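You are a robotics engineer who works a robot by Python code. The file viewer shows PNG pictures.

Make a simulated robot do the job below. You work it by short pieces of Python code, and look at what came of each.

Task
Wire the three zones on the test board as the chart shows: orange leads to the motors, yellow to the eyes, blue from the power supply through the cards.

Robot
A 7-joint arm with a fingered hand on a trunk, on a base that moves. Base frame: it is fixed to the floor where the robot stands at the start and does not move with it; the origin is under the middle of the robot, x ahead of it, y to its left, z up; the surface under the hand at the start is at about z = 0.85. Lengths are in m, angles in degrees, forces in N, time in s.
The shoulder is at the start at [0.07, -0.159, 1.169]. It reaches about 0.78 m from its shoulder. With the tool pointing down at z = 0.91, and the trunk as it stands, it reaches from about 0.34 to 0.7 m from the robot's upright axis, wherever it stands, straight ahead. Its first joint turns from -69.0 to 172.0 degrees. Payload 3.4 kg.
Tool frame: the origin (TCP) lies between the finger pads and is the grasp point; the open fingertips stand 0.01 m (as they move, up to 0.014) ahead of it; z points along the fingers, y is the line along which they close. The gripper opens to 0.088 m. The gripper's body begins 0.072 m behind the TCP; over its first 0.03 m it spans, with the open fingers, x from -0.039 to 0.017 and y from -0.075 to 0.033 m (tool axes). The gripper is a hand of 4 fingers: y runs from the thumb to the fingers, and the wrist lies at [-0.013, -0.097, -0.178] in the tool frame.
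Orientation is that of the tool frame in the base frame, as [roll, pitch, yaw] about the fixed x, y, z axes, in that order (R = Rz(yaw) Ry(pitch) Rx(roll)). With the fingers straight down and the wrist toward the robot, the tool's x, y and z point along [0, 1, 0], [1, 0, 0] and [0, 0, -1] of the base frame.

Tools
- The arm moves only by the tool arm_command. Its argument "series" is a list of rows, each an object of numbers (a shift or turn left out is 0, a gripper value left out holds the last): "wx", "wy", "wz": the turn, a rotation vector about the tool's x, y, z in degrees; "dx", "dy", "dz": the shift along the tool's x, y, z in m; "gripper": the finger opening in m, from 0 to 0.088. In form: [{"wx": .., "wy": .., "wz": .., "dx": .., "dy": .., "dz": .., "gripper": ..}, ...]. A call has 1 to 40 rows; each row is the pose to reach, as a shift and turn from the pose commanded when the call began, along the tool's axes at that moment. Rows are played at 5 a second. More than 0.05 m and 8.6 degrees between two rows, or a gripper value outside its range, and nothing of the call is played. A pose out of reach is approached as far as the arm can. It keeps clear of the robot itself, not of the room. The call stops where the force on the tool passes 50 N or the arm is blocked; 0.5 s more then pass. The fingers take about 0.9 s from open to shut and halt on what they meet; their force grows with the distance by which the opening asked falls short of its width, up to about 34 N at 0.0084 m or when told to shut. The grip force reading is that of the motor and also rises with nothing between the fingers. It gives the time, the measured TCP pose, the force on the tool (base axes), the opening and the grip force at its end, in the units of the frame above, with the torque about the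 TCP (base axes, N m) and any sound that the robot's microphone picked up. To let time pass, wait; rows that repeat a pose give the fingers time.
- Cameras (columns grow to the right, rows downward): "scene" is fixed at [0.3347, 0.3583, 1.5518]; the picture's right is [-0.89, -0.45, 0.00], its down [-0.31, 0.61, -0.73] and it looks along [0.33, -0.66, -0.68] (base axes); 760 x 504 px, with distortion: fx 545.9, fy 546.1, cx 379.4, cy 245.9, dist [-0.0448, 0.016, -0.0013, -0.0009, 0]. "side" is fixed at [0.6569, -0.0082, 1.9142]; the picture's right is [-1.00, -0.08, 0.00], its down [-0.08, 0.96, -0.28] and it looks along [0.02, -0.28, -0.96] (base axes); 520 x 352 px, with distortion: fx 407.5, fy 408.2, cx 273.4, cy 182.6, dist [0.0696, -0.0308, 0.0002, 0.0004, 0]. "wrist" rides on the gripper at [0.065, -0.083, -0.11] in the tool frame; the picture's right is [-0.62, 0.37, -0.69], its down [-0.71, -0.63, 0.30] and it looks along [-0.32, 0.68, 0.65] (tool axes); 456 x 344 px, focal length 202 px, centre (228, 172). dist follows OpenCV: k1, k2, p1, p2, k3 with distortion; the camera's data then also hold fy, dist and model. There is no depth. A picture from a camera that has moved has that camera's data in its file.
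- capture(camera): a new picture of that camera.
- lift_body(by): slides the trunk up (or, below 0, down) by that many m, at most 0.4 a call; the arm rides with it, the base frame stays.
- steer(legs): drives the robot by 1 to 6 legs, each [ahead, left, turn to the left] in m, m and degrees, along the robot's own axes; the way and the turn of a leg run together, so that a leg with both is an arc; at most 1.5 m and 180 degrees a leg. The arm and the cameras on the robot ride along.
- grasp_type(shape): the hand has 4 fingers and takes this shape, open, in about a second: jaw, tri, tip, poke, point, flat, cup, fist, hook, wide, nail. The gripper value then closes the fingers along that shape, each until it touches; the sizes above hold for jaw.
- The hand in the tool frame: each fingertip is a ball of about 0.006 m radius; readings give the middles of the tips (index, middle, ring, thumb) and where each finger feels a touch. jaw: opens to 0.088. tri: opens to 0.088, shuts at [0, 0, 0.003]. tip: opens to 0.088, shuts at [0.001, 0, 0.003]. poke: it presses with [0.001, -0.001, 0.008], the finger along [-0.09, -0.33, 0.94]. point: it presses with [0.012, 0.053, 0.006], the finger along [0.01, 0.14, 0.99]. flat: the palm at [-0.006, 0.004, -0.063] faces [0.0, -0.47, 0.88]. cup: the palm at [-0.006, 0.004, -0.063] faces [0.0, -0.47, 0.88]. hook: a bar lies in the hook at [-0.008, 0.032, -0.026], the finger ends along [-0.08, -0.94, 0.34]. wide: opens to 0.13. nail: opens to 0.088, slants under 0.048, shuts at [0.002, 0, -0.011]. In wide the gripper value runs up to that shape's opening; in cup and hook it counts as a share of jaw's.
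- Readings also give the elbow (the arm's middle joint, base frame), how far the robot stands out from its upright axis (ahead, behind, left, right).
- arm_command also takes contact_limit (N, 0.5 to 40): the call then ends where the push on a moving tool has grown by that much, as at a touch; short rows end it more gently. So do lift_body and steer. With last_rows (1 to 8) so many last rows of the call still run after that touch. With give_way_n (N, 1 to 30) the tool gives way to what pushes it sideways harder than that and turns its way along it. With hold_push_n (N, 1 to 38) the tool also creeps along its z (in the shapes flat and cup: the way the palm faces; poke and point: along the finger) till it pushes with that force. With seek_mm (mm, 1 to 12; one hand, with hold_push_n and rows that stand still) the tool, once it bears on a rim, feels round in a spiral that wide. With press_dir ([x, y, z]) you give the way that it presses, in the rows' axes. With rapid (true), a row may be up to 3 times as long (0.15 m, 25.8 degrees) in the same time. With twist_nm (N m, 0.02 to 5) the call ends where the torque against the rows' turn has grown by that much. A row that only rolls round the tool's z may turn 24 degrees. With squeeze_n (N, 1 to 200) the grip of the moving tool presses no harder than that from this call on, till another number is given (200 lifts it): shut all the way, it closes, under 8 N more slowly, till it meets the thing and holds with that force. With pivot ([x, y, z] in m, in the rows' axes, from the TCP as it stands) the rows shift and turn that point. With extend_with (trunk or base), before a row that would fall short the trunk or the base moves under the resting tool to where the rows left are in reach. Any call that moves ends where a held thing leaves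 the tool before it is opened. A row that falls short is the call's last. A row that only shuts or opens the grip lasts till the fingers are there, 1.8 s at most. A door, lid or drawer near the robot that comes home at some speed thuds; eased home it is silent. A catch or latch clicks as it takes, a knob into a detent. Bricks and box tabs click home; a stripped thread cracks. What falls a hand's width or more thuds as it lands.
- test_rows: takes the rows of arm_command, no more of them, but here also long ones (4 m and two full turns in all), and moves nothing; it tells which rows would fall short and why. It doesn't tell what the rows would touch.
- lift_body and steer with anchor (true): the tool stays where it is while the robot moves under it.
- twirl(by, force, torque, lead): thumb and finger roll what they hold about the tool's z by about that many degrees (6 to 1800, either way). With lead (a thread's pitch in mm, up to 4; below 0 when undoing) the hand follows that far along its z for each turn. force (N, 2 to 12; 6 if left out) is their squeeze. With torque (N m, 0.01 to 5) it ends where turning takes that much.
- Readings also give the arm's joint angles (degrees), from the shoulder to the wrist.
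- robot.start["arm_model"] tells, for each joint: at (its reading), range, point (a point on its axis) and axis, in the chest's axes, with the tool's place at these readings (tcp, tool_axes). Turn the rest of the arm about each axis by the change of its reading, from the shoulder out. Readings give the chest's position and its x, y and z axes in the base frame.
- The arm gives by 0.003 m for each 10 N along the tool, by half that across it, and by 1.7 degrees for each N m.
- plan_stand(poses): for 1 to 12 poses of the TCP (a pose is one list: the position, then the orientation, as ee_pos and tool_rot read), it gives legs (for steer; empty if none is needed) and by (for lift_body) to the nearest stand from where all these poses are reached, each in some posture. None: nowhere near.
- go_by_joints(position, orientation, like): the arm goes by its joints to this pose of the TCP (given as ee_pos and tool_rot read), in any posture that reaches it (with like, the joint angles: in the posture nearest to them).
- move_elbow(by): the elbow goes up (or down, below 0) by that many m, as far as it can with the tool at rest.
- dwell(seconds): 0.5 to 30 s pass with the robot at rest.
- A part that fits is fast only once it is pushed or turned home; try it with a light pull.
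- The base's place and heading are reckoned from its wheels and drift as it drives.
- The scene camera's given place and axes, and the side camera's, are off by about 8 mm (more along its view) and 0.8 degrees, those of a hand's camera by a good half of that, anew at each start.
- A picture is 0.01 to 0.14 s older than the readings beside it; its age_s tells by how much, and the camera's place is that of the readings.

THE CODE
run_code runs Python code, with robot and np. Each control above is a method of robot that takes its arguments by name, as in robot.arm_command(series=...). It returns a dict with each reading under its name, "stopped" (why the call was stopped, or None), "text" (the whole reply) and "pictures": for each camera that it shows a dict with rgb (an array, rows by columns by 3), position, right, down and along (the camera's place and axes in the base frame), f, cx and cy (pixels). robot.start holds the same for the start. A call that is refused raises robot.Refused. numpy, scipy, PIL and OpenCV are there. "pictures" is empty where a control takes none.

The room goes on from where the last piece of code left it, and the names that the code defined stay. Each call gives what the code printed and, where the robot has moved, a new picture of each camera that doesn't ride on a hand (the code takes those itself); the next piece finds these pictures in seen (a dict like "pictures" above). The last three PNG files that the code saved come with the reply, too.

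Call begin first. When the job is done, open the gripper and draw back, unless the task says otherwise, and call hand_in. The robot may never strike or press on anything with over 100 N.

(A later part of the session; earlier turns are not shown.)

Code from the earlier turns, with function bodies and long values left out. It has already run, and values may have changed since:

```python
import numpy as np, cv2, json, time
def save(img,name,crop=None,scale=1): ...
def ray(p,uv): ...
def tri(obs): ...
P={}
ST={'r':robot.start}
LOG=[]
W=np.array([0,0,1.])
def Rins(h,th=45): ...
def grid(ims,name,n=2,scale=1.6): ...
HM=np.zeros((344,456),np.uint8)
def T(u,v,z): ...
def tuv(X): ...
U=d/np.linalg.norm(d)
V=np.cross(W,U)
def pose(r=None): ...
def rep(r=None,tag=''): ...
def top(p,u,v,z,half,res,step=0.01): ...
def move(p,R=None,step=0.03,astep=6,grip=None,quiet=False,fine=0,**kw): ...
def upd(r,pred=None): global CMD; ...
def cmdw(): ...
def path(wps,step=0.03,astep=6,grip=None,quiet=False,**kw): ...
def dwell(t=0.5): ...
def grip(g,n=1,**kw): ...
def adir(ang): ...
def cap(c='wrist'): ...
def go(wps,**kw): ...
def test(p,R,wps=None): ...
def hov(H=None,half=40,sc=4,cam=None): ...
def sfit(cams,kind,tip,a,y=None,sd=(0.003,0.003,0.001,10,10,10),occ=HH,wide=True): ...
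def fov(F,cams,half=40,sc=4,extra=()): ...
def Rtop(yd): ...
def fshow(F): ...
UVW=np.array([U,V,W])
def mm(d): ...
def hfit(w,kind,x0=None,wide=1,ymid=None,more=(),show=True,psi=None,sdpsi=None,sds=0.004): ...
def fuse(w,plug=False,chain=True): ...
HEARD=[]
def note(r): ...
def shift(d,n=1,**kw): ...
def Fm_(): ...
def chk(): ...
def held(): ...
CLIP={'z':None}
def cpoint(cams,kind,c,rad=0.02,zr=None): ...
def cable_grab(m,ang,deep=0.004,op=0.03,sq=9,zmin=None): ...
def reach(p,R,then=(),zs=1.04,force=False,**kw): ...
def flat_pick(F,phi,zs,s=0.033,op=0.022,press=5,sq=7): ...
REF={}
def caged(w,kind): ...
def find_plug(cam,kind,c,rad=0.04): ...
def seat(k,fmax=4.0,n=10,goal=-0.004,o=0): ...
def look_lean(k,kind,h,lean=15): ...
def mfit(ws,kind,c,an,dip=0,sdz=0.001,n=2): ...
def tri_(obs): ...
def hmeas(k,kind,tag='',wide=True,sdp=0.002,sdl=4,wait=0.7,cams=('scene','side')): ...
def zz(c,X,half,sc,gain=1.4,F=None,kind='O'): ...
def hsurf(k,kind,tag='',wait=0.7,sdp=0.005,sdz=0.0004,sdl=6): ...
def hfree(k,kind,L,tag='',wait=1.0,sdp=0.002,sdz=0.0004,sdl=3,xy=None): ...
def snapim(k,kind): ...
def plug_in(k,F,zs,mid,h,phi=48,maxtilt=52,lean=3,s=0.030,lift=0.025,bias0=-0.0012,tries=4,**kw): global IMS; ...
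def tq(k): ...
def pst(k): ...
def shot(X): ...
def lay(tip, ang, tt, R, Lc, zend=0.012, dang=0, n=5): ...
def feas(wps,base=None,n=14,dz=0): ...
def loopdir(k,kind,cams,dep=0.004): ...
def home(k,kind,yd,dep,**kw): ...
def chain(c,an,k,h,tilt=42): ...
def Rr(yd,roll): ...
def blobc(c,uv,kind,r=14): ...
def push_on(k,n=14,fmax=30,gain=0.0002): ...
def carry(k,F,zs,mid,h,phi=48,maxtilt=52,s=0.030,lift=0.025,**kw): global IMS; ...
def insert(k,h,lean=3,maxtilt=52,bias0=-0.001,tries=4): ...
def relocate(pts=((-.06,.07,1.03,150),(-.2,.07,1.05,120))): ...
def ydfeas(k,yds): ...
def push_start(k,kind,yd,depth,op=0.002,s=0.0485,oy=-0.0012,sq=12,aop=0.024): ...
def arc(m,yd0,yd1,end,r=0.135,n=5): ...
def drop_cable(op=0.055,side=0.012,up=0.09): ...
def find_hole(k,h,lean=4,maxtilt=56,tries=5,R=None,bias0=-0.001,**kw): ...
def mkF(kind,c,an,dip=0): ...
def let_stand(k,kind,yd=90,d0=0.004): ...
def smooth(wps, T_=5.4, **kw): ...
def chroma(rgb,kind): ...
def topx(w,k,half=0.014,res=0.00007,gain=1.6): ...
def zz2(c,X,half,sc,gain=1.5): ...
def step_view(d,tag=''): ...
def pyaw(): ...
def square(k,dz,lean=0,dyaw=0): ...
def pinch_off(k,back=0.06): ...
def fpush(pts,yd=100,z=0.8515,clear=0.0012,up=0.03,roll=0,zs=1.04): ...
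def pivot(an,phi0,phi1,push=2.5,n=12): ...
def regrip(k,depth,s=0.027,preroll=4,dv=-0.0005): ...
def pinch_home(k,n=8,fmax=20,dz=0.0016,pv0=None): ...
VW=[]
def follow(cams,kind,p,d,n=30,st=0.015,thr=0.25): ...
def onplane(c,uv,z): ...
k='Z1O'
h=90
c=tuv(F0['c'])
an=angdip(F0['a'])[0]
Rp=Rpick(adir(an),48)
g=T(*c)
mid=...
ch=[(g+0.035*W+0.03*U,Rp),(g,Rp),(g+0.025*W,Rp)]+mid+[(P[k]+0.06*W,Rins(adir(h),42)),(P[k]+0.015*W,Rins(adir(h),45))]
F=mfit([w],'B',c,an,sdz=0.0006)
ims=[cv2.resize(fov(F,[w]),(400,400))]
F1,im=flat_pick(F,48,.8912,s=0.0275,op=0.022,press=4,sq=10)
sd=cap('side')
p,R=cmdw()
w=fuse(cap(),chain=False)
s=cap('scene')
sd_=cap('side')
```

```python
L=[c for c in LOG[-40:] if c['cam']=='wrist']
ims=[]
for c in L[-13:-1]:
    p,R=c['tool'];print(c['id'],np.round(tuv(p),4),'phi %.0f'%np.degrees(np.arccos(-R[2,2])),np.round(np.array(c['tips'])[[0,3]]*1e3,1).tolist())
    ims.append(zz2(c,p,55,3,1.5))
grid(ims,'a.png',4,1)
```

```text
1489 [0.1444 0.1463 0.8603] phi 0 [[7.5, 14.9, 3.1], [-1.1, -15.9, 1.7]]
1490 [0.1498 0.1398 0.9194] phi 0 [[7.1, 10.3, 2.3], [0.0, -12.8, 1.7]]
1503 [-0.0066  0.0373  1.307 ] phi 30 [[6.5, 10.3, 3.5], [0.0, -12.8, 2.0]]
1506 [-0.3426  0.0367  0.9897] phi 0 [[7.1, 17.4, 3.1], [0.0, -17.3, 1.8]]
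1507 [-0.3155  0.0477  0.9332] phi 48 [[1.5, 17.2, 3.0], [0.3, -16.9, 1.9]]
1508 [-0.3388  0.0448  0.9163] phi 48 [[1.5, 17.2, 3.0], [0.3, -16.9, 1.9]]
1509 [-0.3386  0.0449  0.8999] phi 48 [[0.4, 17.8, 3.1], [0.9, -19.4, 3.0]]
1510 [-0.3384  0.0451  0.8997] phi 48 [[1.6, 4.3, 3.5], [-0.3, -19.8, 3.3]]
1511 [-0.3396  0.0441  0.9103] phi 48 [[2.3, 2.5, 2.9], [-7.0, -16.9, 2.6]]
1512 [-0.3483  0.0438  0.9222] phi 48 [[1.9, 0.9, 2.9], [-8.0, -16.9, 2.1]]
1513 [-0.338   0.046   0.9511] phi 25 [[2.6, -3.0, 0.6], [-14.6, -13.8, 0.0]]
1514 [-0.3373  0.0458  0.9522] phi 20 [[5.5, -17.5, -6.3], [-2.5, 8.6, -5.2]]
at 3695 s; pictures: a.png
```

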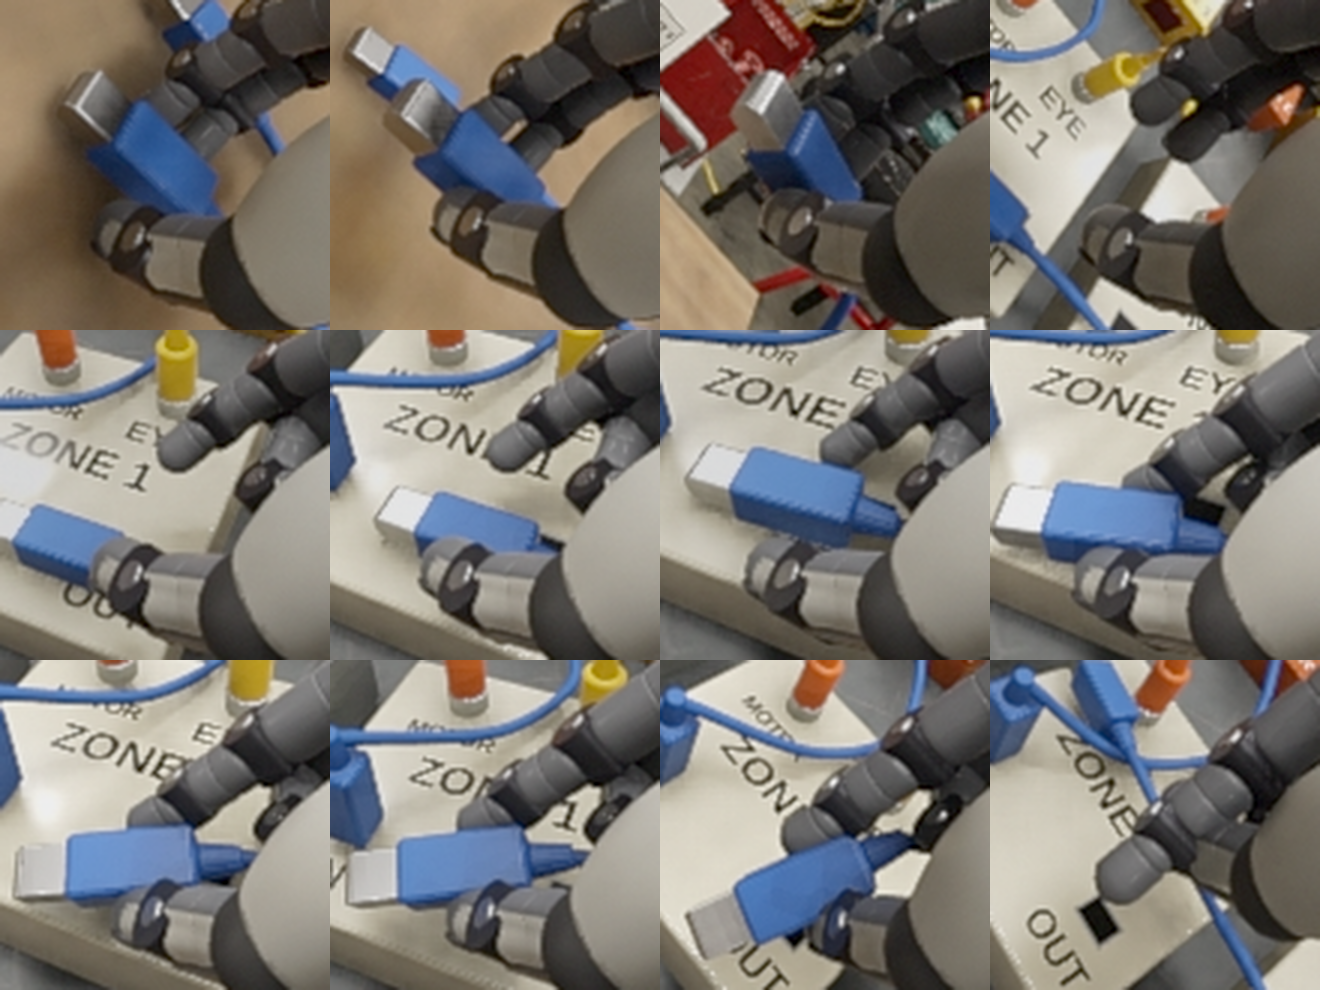

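```python
w0=w
print(test(None,None,[(T(-.262,.06,1.0),Rtop(100)),(T(-.262,.075,.95),Rtop(90)),(T(-.262,.075,.90),Rtop(90)),(T(-.16,.04,.92),Rtop(90)),(T(-.16,.04,.898),Rtop(90))]))
go([(T(-.262,.06,1.0),Rtop(100))],quiet=True);upd(robot.grasp_type(shape='tri'));grip(0.024,2)
go([(T(-.262,.07,.97),Rtop(90))],quiet=True);dwell(0.5);w=fuse(cap(),chain=False);s=cap('scene')
m,t=cpoint([w0,w,s],'B',(-.262,.075,.91),0.012,zr=(.885,.94))
m2,t2=cpoint([w0,w],'B',(-.31,.078,.91),0.012,zr=(.885,.94))
save(w['rgb'],'a.png',scale=2.2);save(s['rgb'],'b.png',crop=(100,120,420,340),scale=3.2)
```

```text
every row is in reach
cable at [-0.2563  0.0682  0.9133] ang 57 slope -60 spread [0.5 4.  8.9] max 1.03
cable at [-0.3158  0.0781  0.9051] ang 95 slope -61 spread [ 0.6  3.9 13.1] max 1.20
at 3701 s; pictures: scene, side, a.png, b.png
```

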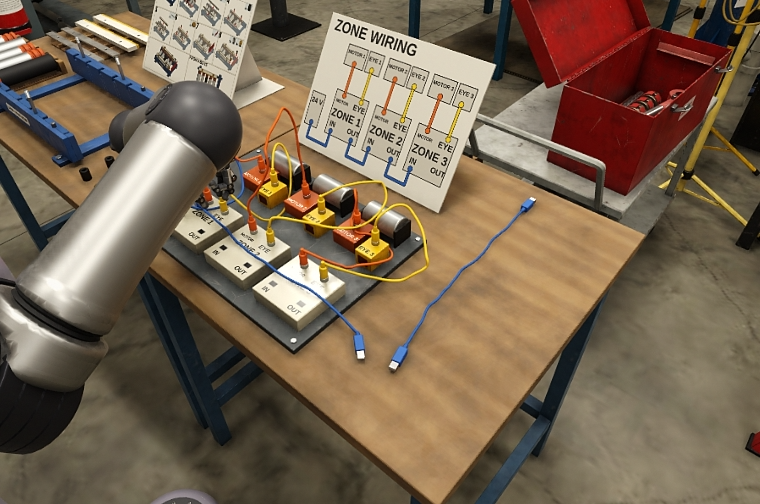

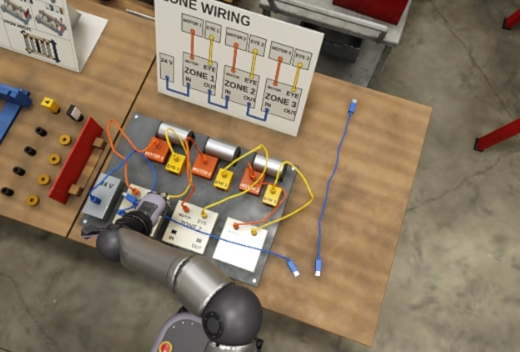

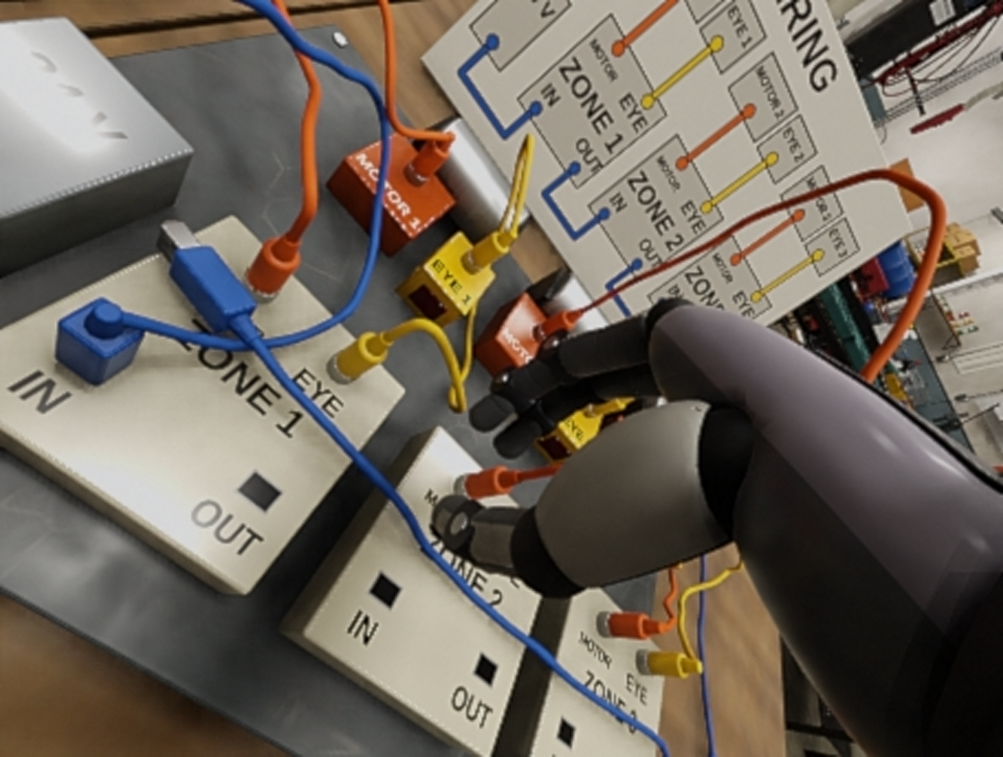

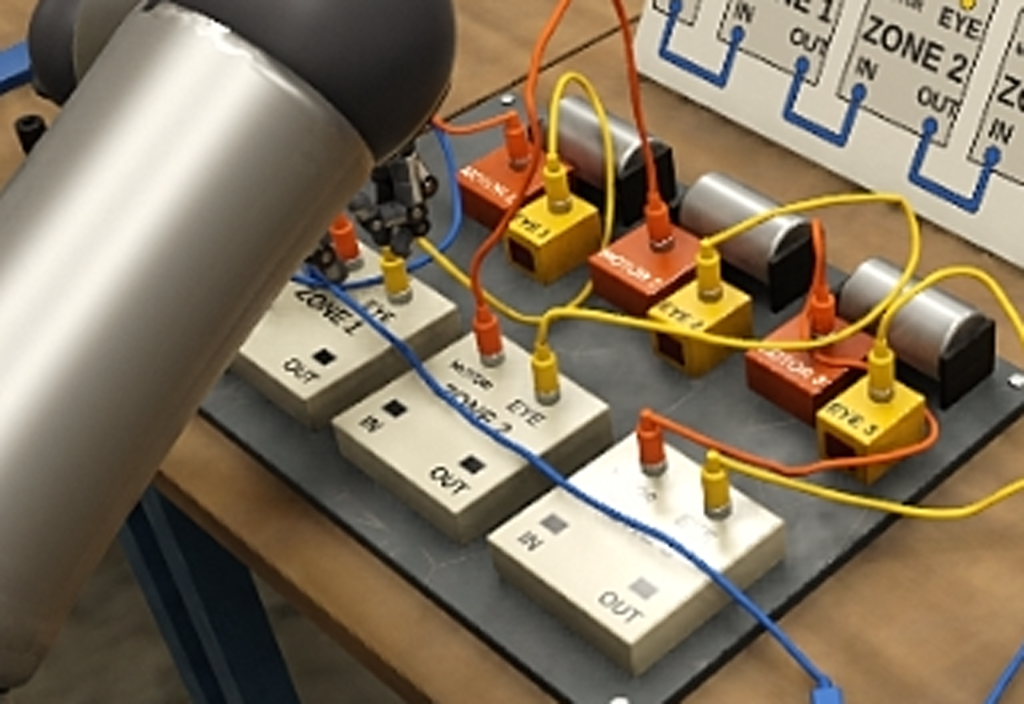

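```python
print(tuv(sd_['position']),tuv(s['position']),tuv(w['position']))
for u in(-.29,-.275,-.26,-.24,-.2,-.12):
    cpoint([w,sd_,s],'B',(u,.073,.91),0.008,zr=(.885,.94))
```

```text
[ 0.0547 -0.0451  1.9195] [ 0.4495 -0.3059  1.5509] [-0.3272 -0.0078  1.0764]
cable at [-0.283   0.0793  0.8922] ang 90 slope -73 spread [0.  0.6 1.8] max 0.02
cable at [-0.2686  0.0745  0.9033] ang 91 slope -68 spread [0.7 0.8 4.5] max 0.65
cable at [-0.258   0.0716  0.9077] ang 121 slope -59 spread [0.6 3.4 6. ] max 0.86
cable at [-0.2471  0.0704  0.9066] ang 88 slope -66 spread [0.6 1.1 4.1] max 0.75
cable at [-0.2044  0.0677  0.8966] ang 125 slope -65 spread [0.6 1.1 3.8] max 0.71
cable at [-0.1238  0.0673  0.8945] ang 132 slope -61 spread [0.8 3.1 4.6] max 0.95
at 3701 s; pictures: none, as the robot has not moved
```

```python
R,w=cable_grab((-.263,.073,.904),88,deep=0.004,op=0.02,sq=8)
a=zz2(cap(),pose()[0],70,3)
r=shift(0.015*W,3,contact_limit=2.5);note(dwell(0.5));w=cap();print(caged(w,'B'),np.round(Fm_(),1))
save(w['rgb'],'a.png',scale=2.2);save(a,'b.png')
```

```text
grab [-0.2635  0.0734  0.9002] None 0.0003
137 [ 0.3 -0.2 -0.2]
at 3708 s; pictures: scene, side, a.png, b.png
```

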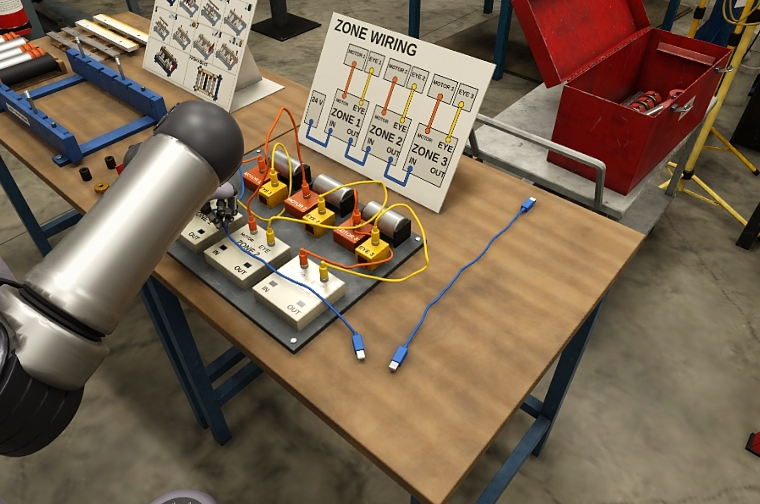

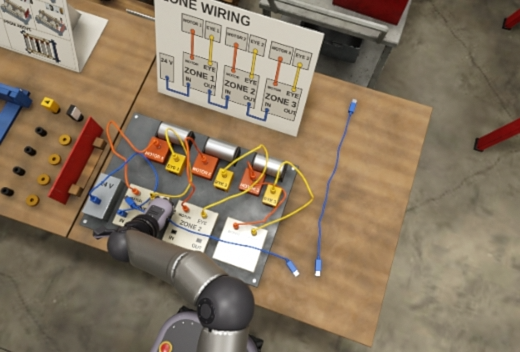

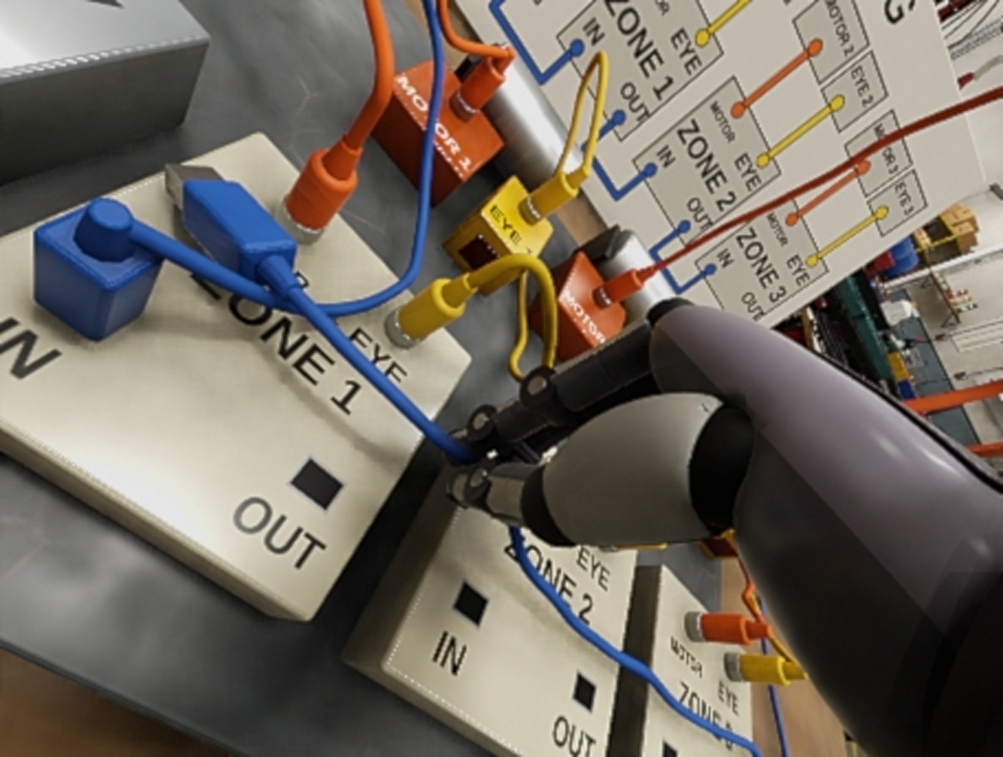

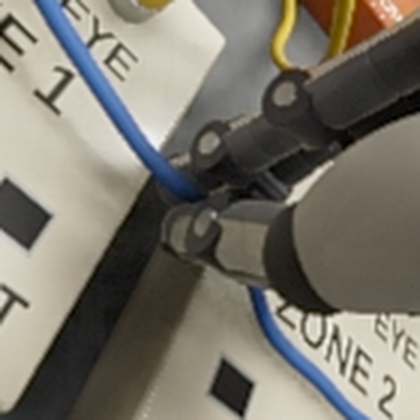

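```python
R=Rtop(88)
r=path([(T(-.26,.066,.928),R),(T(-.225,.052,.928),R)],step=0.008,contact_limit=2.5);note(dwell(0.5));w=cap();print(caged(w,'B'),np.round(Fm_(),1),ST['r'].get('touch'))
save(w['rgb'],'a.png',scale=2.2)
```

```text
t 3710.6 uvz [-0.2257  0.0505  0.9287] Fuvw [ 0.6 -0.4  0.4] w 0.0003 gf 8.0 q [116   0  59 108  68  64 -65]   {}
113 [-0.3 -0.1 -0.2] None
at 3711 s; pictures: scene, side, a.png
```

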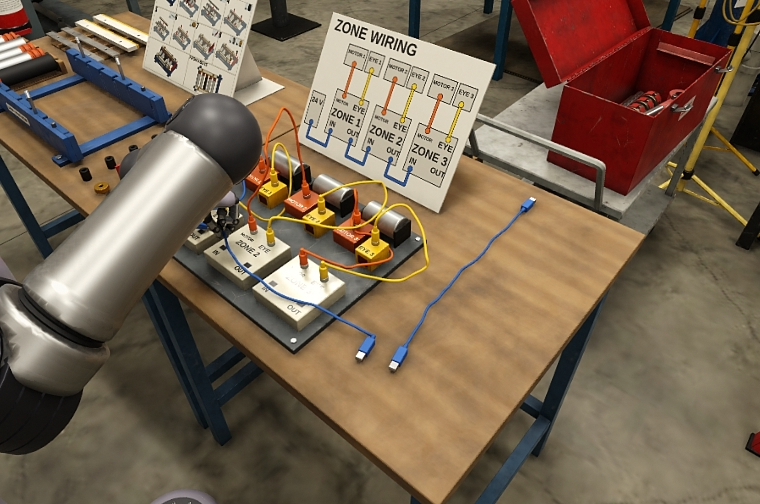

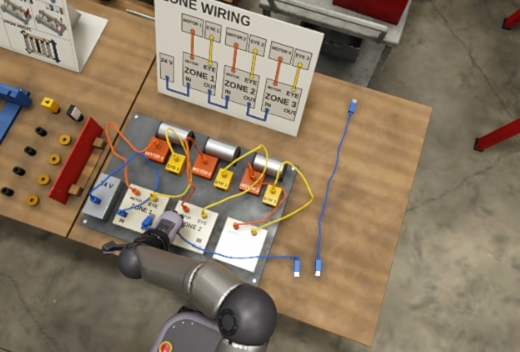

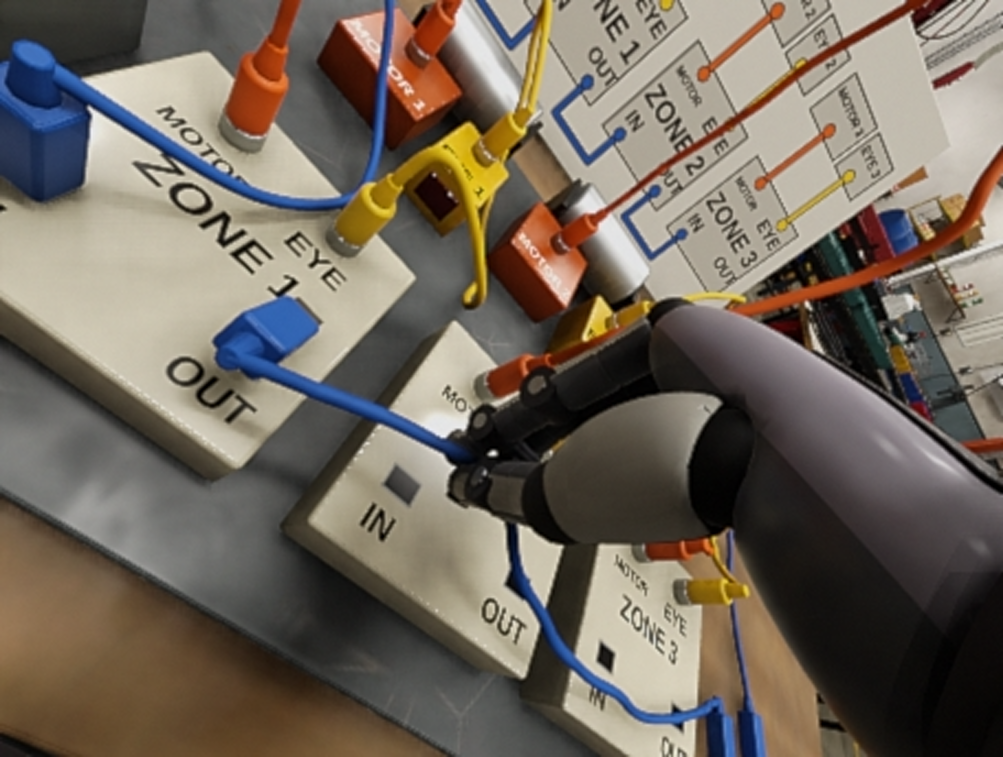

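```python
r=path([(T(-.215,.045,.915),R),(T(-.195,.04,.905),R)],step=0.006,contact_limit=2.5);note(dwell(0.5));w=fuse(cap(),chain=False);print(caged(w,'B'),np.round(Fm_(),1),ST['r'].get('touch'))
save(w['rgb'],'a.png',scale=2.2);save(top(w,-.28,.06,.897,0.06,0.0002),'b.png')
```

```text
t 3713.2 uvz [-0.1959  0.0392  0.9057] Fuvw [-0.4 -0.3 -0.4] w 0.0003 gf 7.7 q [115   3  55 114  62  63 -60]   {}
119 [-0.1  0.2  0.2] None
at 3714 s; pictures: scene, side, a.png, b.png
```

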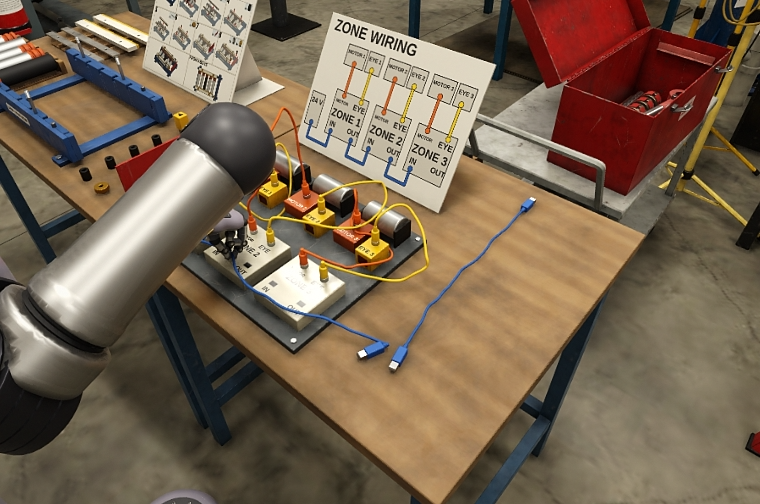

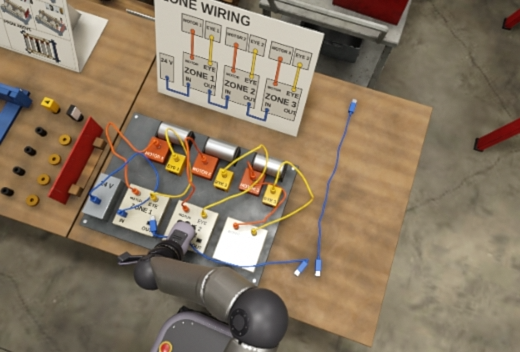

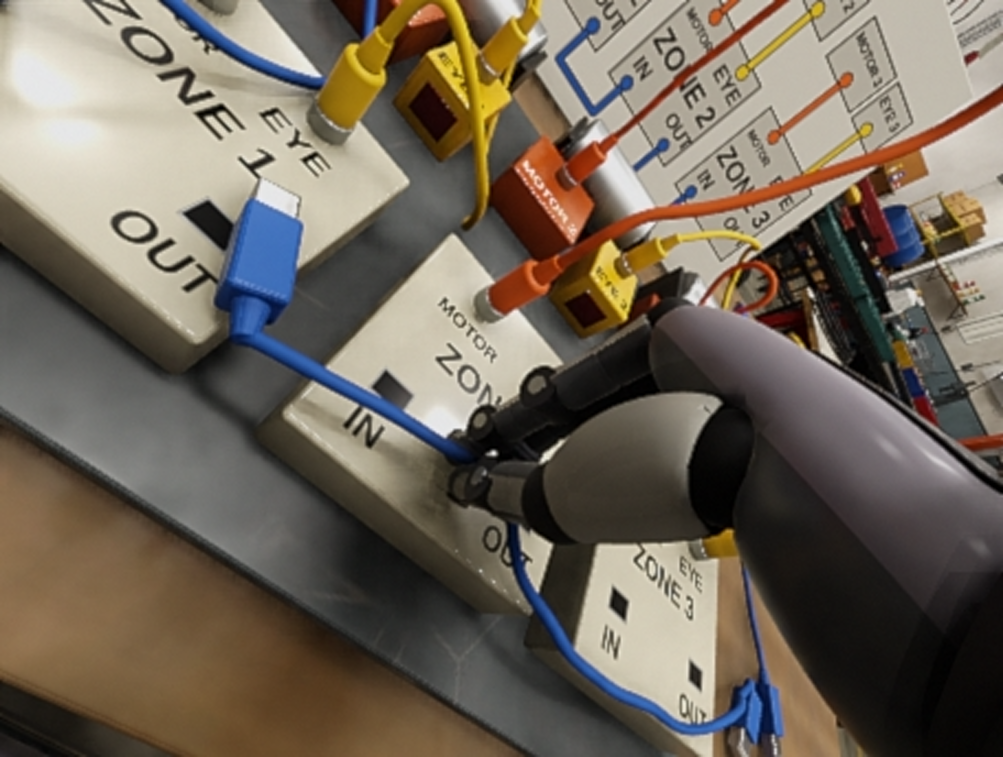

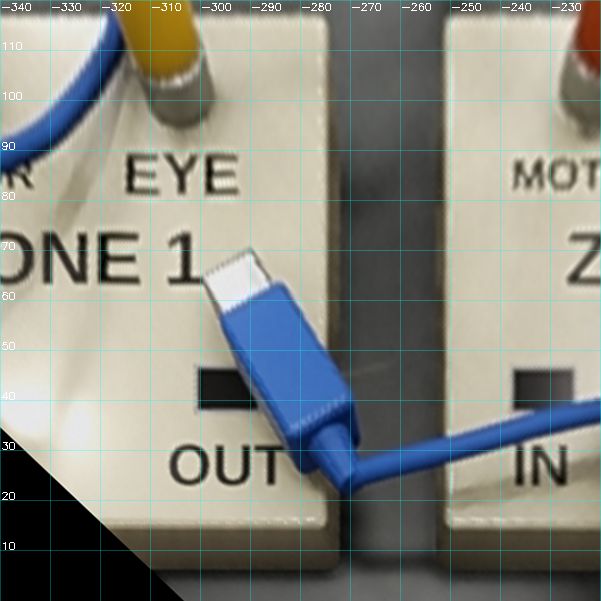

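```python
h0=np.array([-.195,.04]);b0=np.array([-.270,.023]);tp=np.array([-.289,.045])
wps=[]
for an in(118,135,150):
    b=tp-0.0505*np.array([np.cos(np.radians(an)),np.sin(np.radians(an))]);q=h0+b-b0;wps.append((T(q[0],q[1],.908),R));print(q)
r=path(wps,step=0.005,contact_limit=2.5);note(dwell(0.5));w=fuse(cap(),chain=False);print(caged(w,'B'),np.round(Fm_(),1),ST['r'].get('touch'))
save(w['rgb'],'a.png',scale=2.2);save(top(w,-.27,.04,.897,0.06,0.0002),'b.png')
```

```text
[-0.1903  0.0174]
[-0.1783  0.0263]
[-0.1703  0.0367]
 t 3716.5 uvz [-0.1703  0.0343  0.9083] Fuvw [0.5 0.7 0. ] w 0.0003 gf 8.6 q [117   7  53 119  60  62 -59]   {}
118 [-0.4 -0.4  0.2] None
at 3717 s; pictures: scene, side, a.png, b.png
```

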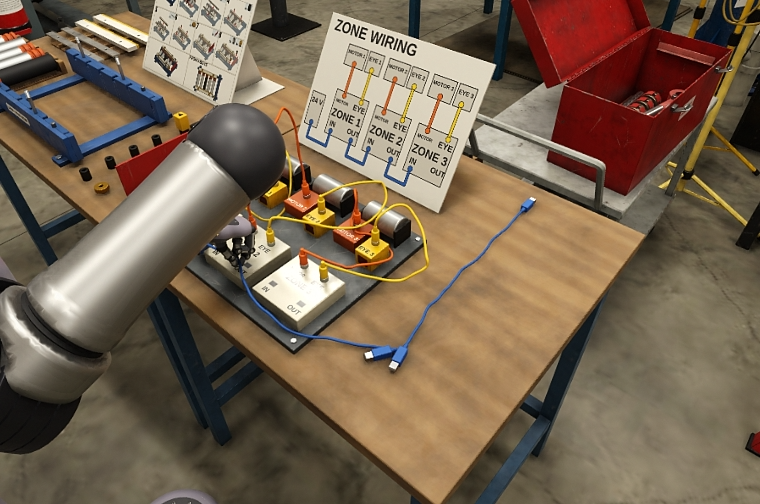

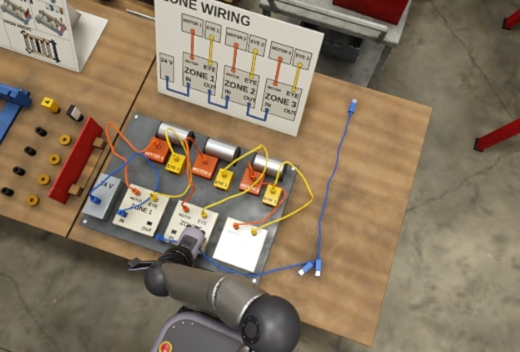

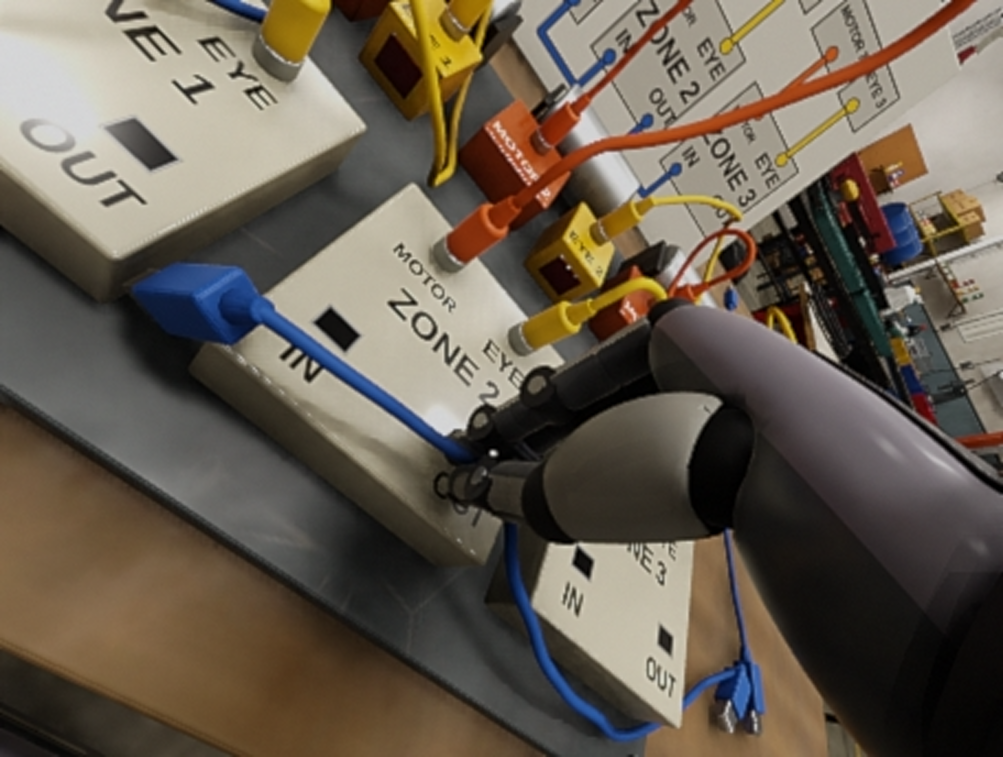

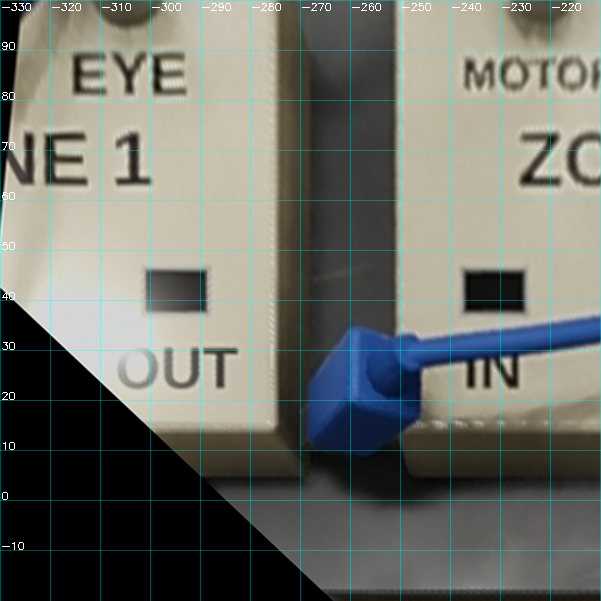

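```python
r=path([(T(-.175,.037,.935),R),(T(-.18,.045,.968),R),(T(-.212,.052,.968),R)],step=0.008,contact_limit=2.5);note(dwell(2));w=fuse(cap(),chain=False);s=cap('scene');sd_=cap('side');print(caged(w,'B'),np.round(Fm_(),1),ST['r'].get('touch'))
save(w['rgb'],'a.png',scale=2.2);save(s['rgb'],'b.png',crop=(100,150,460,400),scale=3)
```

```text
t 3721.2 uvz [-0.2125  0.0512  0.9687] Fuvw [-0.3  0.9 -0.3] w 0.0003 gf 8.7 q [122   4  61 111  74  65 -68]   {}
105 [ 0.   0.1 -0.2] None
at 3723 s; pictures: scene, side, a.png, b.png
```

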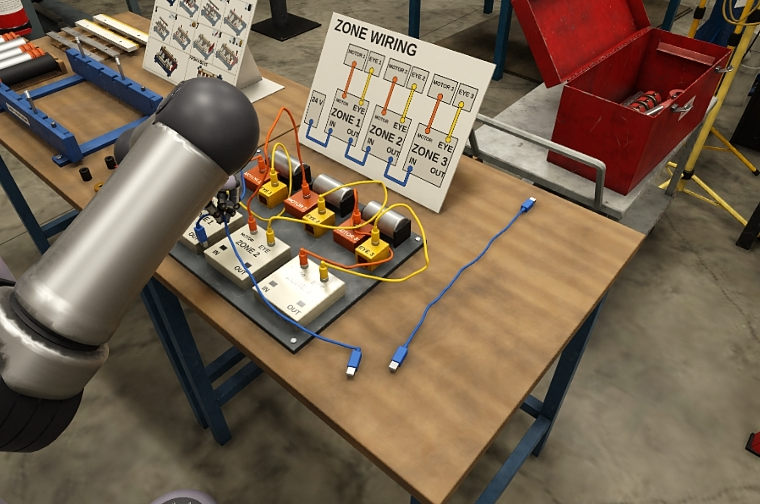

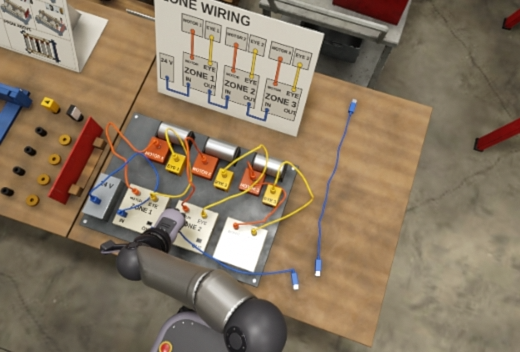

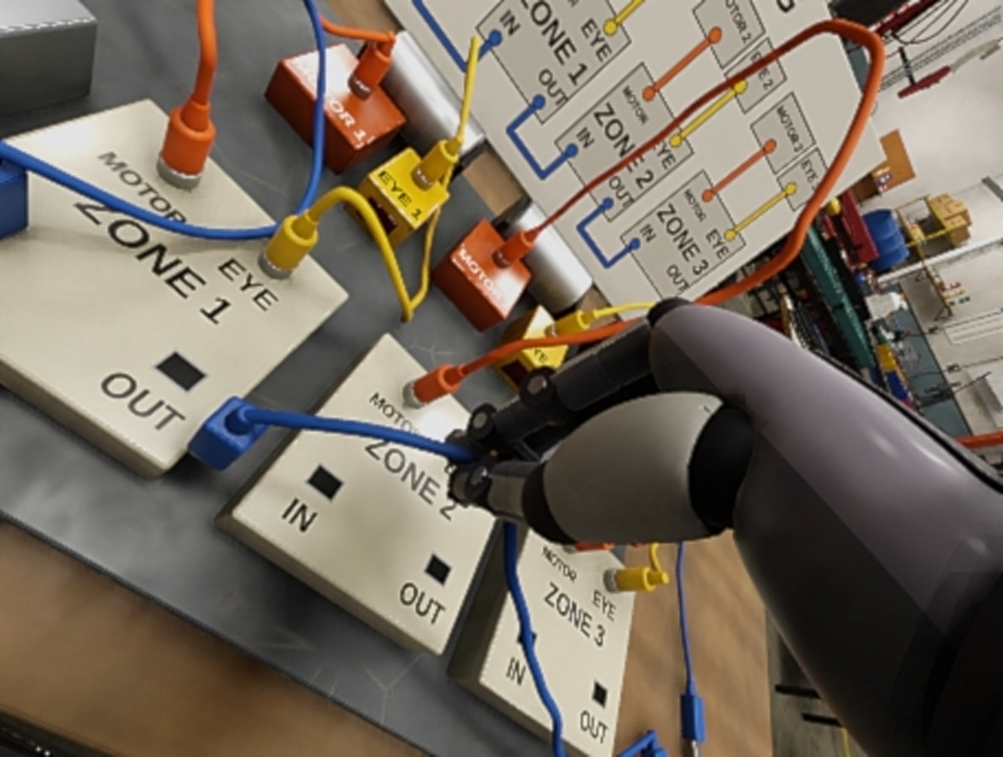

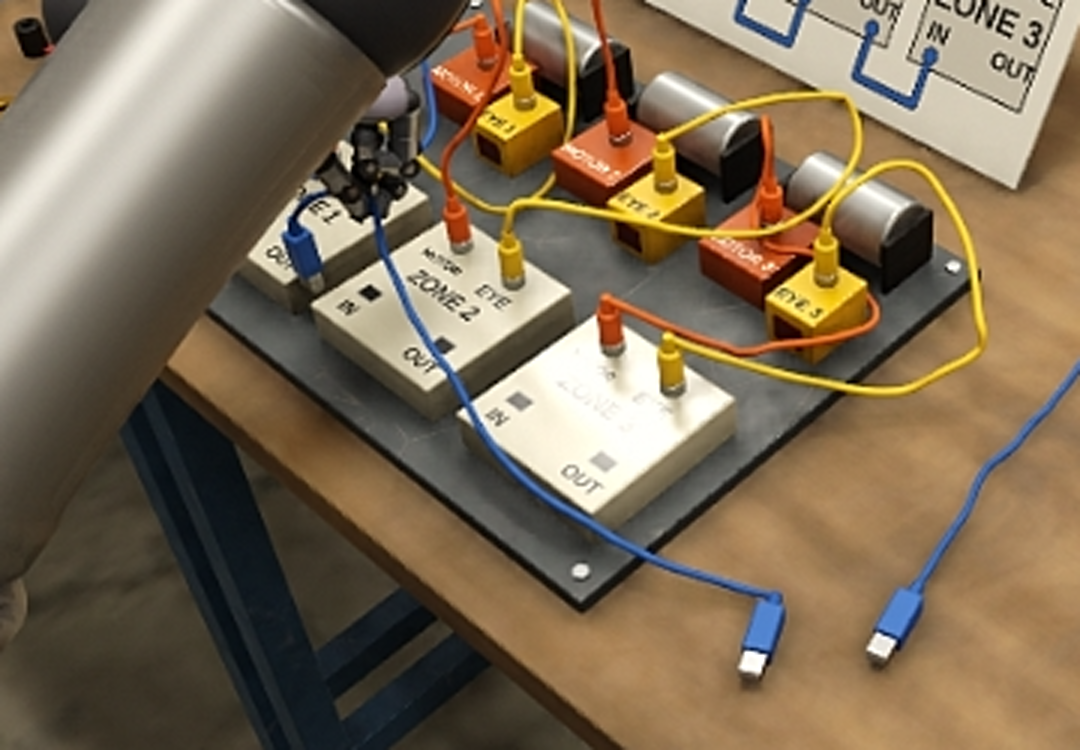

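```python
X,e=tri([(w,(107.7,185.5)),(s,(197.7,225.3))]);print(tuv(X),e)
X2=ray(s,(205.5,246));a=None
F=sfit([w,s],'B',X-0.0505*W+0.008*U,-W+0.15*U,U,sd=(.004,.004,.003,12,12,35),occ=HM);fshow(F);print(tuv(F['tip']))
save(fov(F,[w,s],30,6),'a.png')
```

```text
[-0.2756  0.0338  0.9257] [array([-0.8,  0.6]), array([ 0.3, -0.2])]
B centre [-0.2715  0.0315  0.9078] ang/dip [ 3.  86.6] y [1.   0.03 0.06] sc 387 sg [0.4 0.3 0.5 0.6 0.5 1.6]
[-0.2701  0.0316  0.8828]
at 3723 s; pictures: a.png
```

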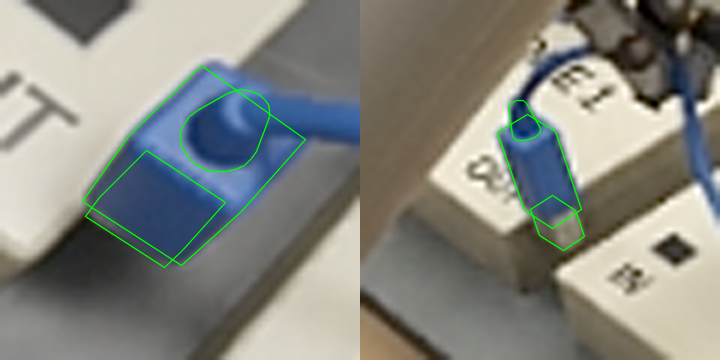

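```python
r=shift(0.022*W,5,contact_limit=2.5);note(dwell(3));w=fuse(cap(),chain=False);s=cap('scene')
F=sfit([w,s],'B',F['tip']+0.021*W-0.004*U,-W,U,sd=(.004,.004,.003,8,8,35),occ=HM);fshow(F);print(tuv(F['tip']))
save(fov(F,[w,s],30,6),'a.png');save(w['rgb'],'b.png',scale=2)
```

```text
B centre [-0.2715  0.032   0.9268] ang/dip [125.  89.] y [ 1.   -0.01 -0.01] sc 424 sg [0.3 0.3 0.5 0.5 0.5 1.4]
[-0.2717  0.0324  0.9018]
at 3728 s; pictures: scene, side, a.png, b.png
```

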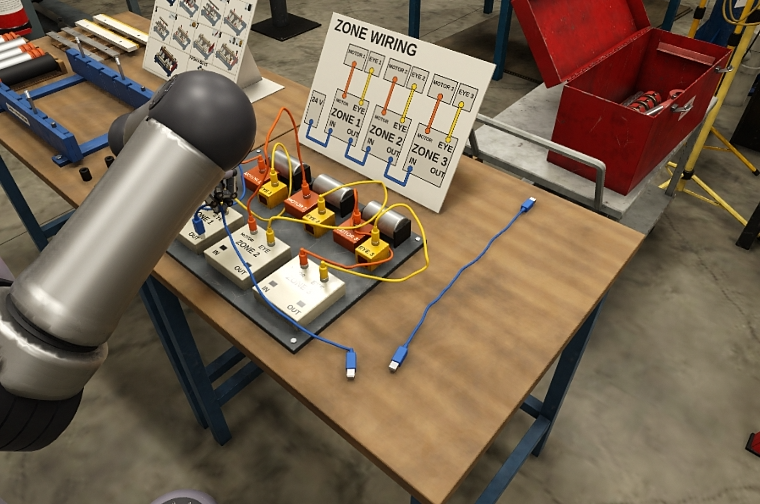

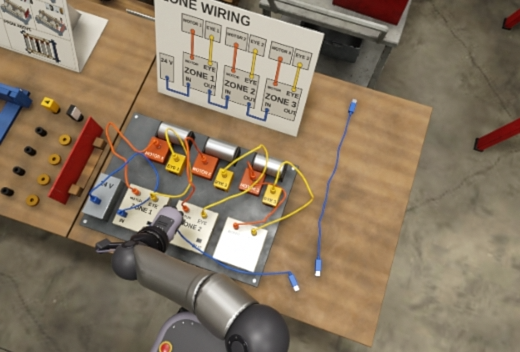

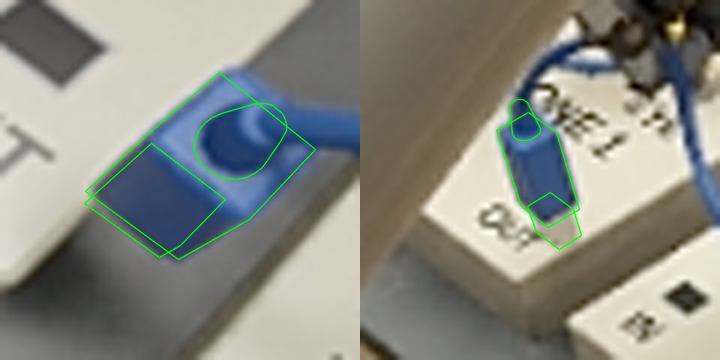

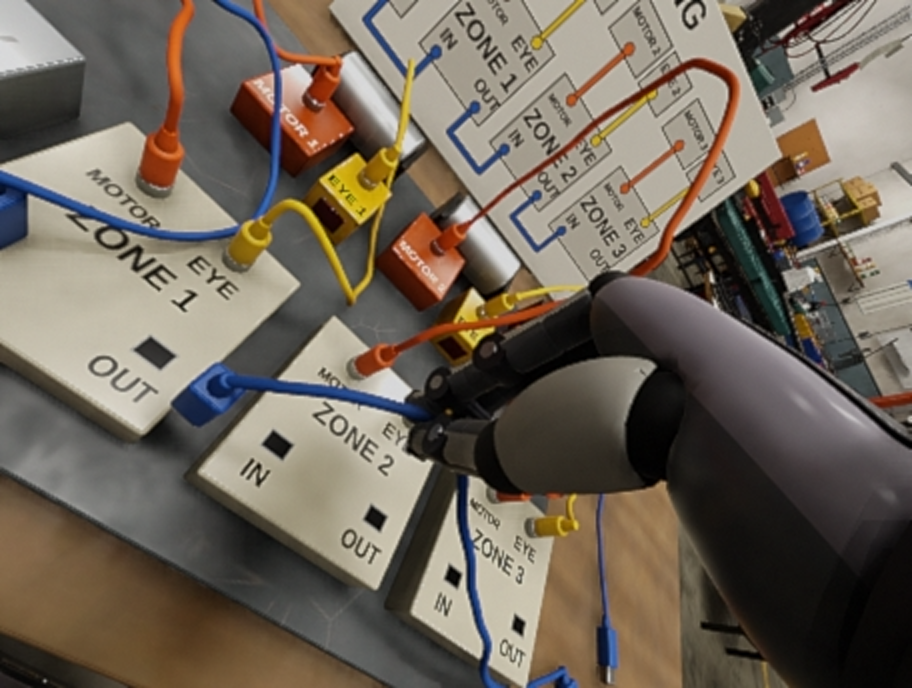

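```python
k='Z1O'
def hang(k,F,tag='',wide=False,t=1.5,d=None):
    note(dwell(t));w=fuse(cap(),chain=False);s=cap('scene')
    CLIP['z']=P[k][2]
    try: F=sfit([w,s],'B',F['tip']+(0 if d is None else d),F['a'],F['y'],sd=(.002,.002,.002,4,4,8),occ=HM,wide=wide)
    finally: CLIP['z']=None
    yw=(np.degrees(np.arctan2(F['y']@V,F['y']@U))+90)%180-90
    print(tag,'tip',mm(F['tip']-P[k]),'lean',np.round(-np.degrees(UVW[:2]@F['a']),1),'yaw %.1f'%yw,'sc %.0f'%F['sc'],'ks',len(set(w['ks'])),'F',np.round(Fm_(),1))
    VW.append(np.vstack([cv2.resize(fov(F,[w],26,6),(312,312)),cv2.resize(zz2(s,P[k]+0.012*W,16,10,1.3),(312,312))]));return F
VW=[]
d=(P[k]-F['tip'])*[1,1,0];shift(d,10);F=hang(k,F,'over',True,3,d)
grid(VW,'a.png',1,1.5)
```

```text
over tip [3.1 0.7 9.5] lean [0.7 0.3] yaw -2.2 sc 394 ks 2 F [-0.1 -0.1 -0.3]
at 3733 s; pictures: scene, side, a.png
```

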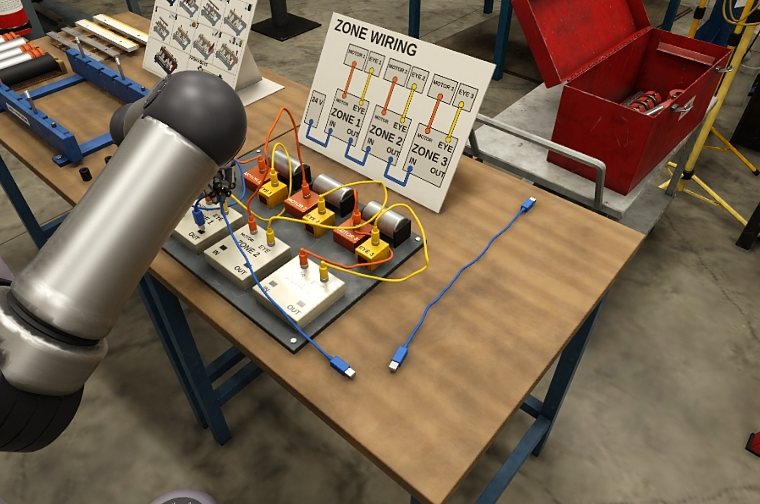

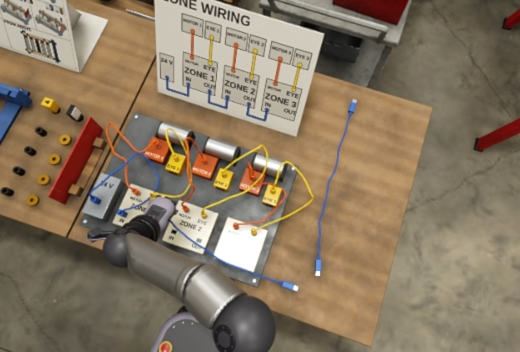

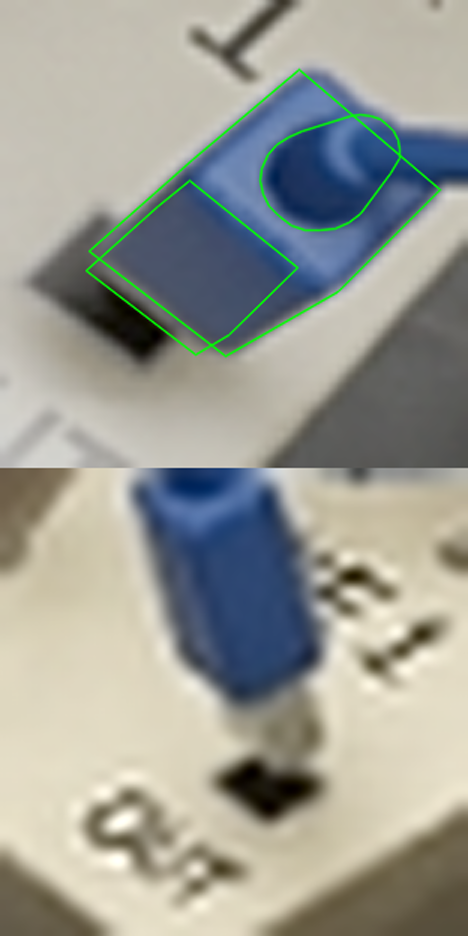

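```python
VW=[]
for z in(0.005,0.002):
    d=P[k]+z*W-F['tip'];shift(d,4);F=hang(k,F,'z',False,2,d)
d=(P[k]-F['tip'])*[1,1,0];shift(d,2);F=hang(k,F,'z',False,2,d)
grid(VW,'a.png',3,1.4)
```

```text
z tip [ 0.3 -1.4  5.4] lean [0.3 1.9] yaw -1.7 sc 395 ks 2 F [-0.1  0.2 -0.3]
z tip [0.1 0.5 1.8] lean [-0.3  3.1] yaw 1.0 sc 420 ks 3 F [-0.1  0.1 -0.1]
z tip [0.6 0.3 2. ] lean [-0.4  3.2] yaw 0.7 sc 420 ks 2 F [ 0.2  0.  -0.2]
at 3742 s; pictures: scene, side, a.png
```

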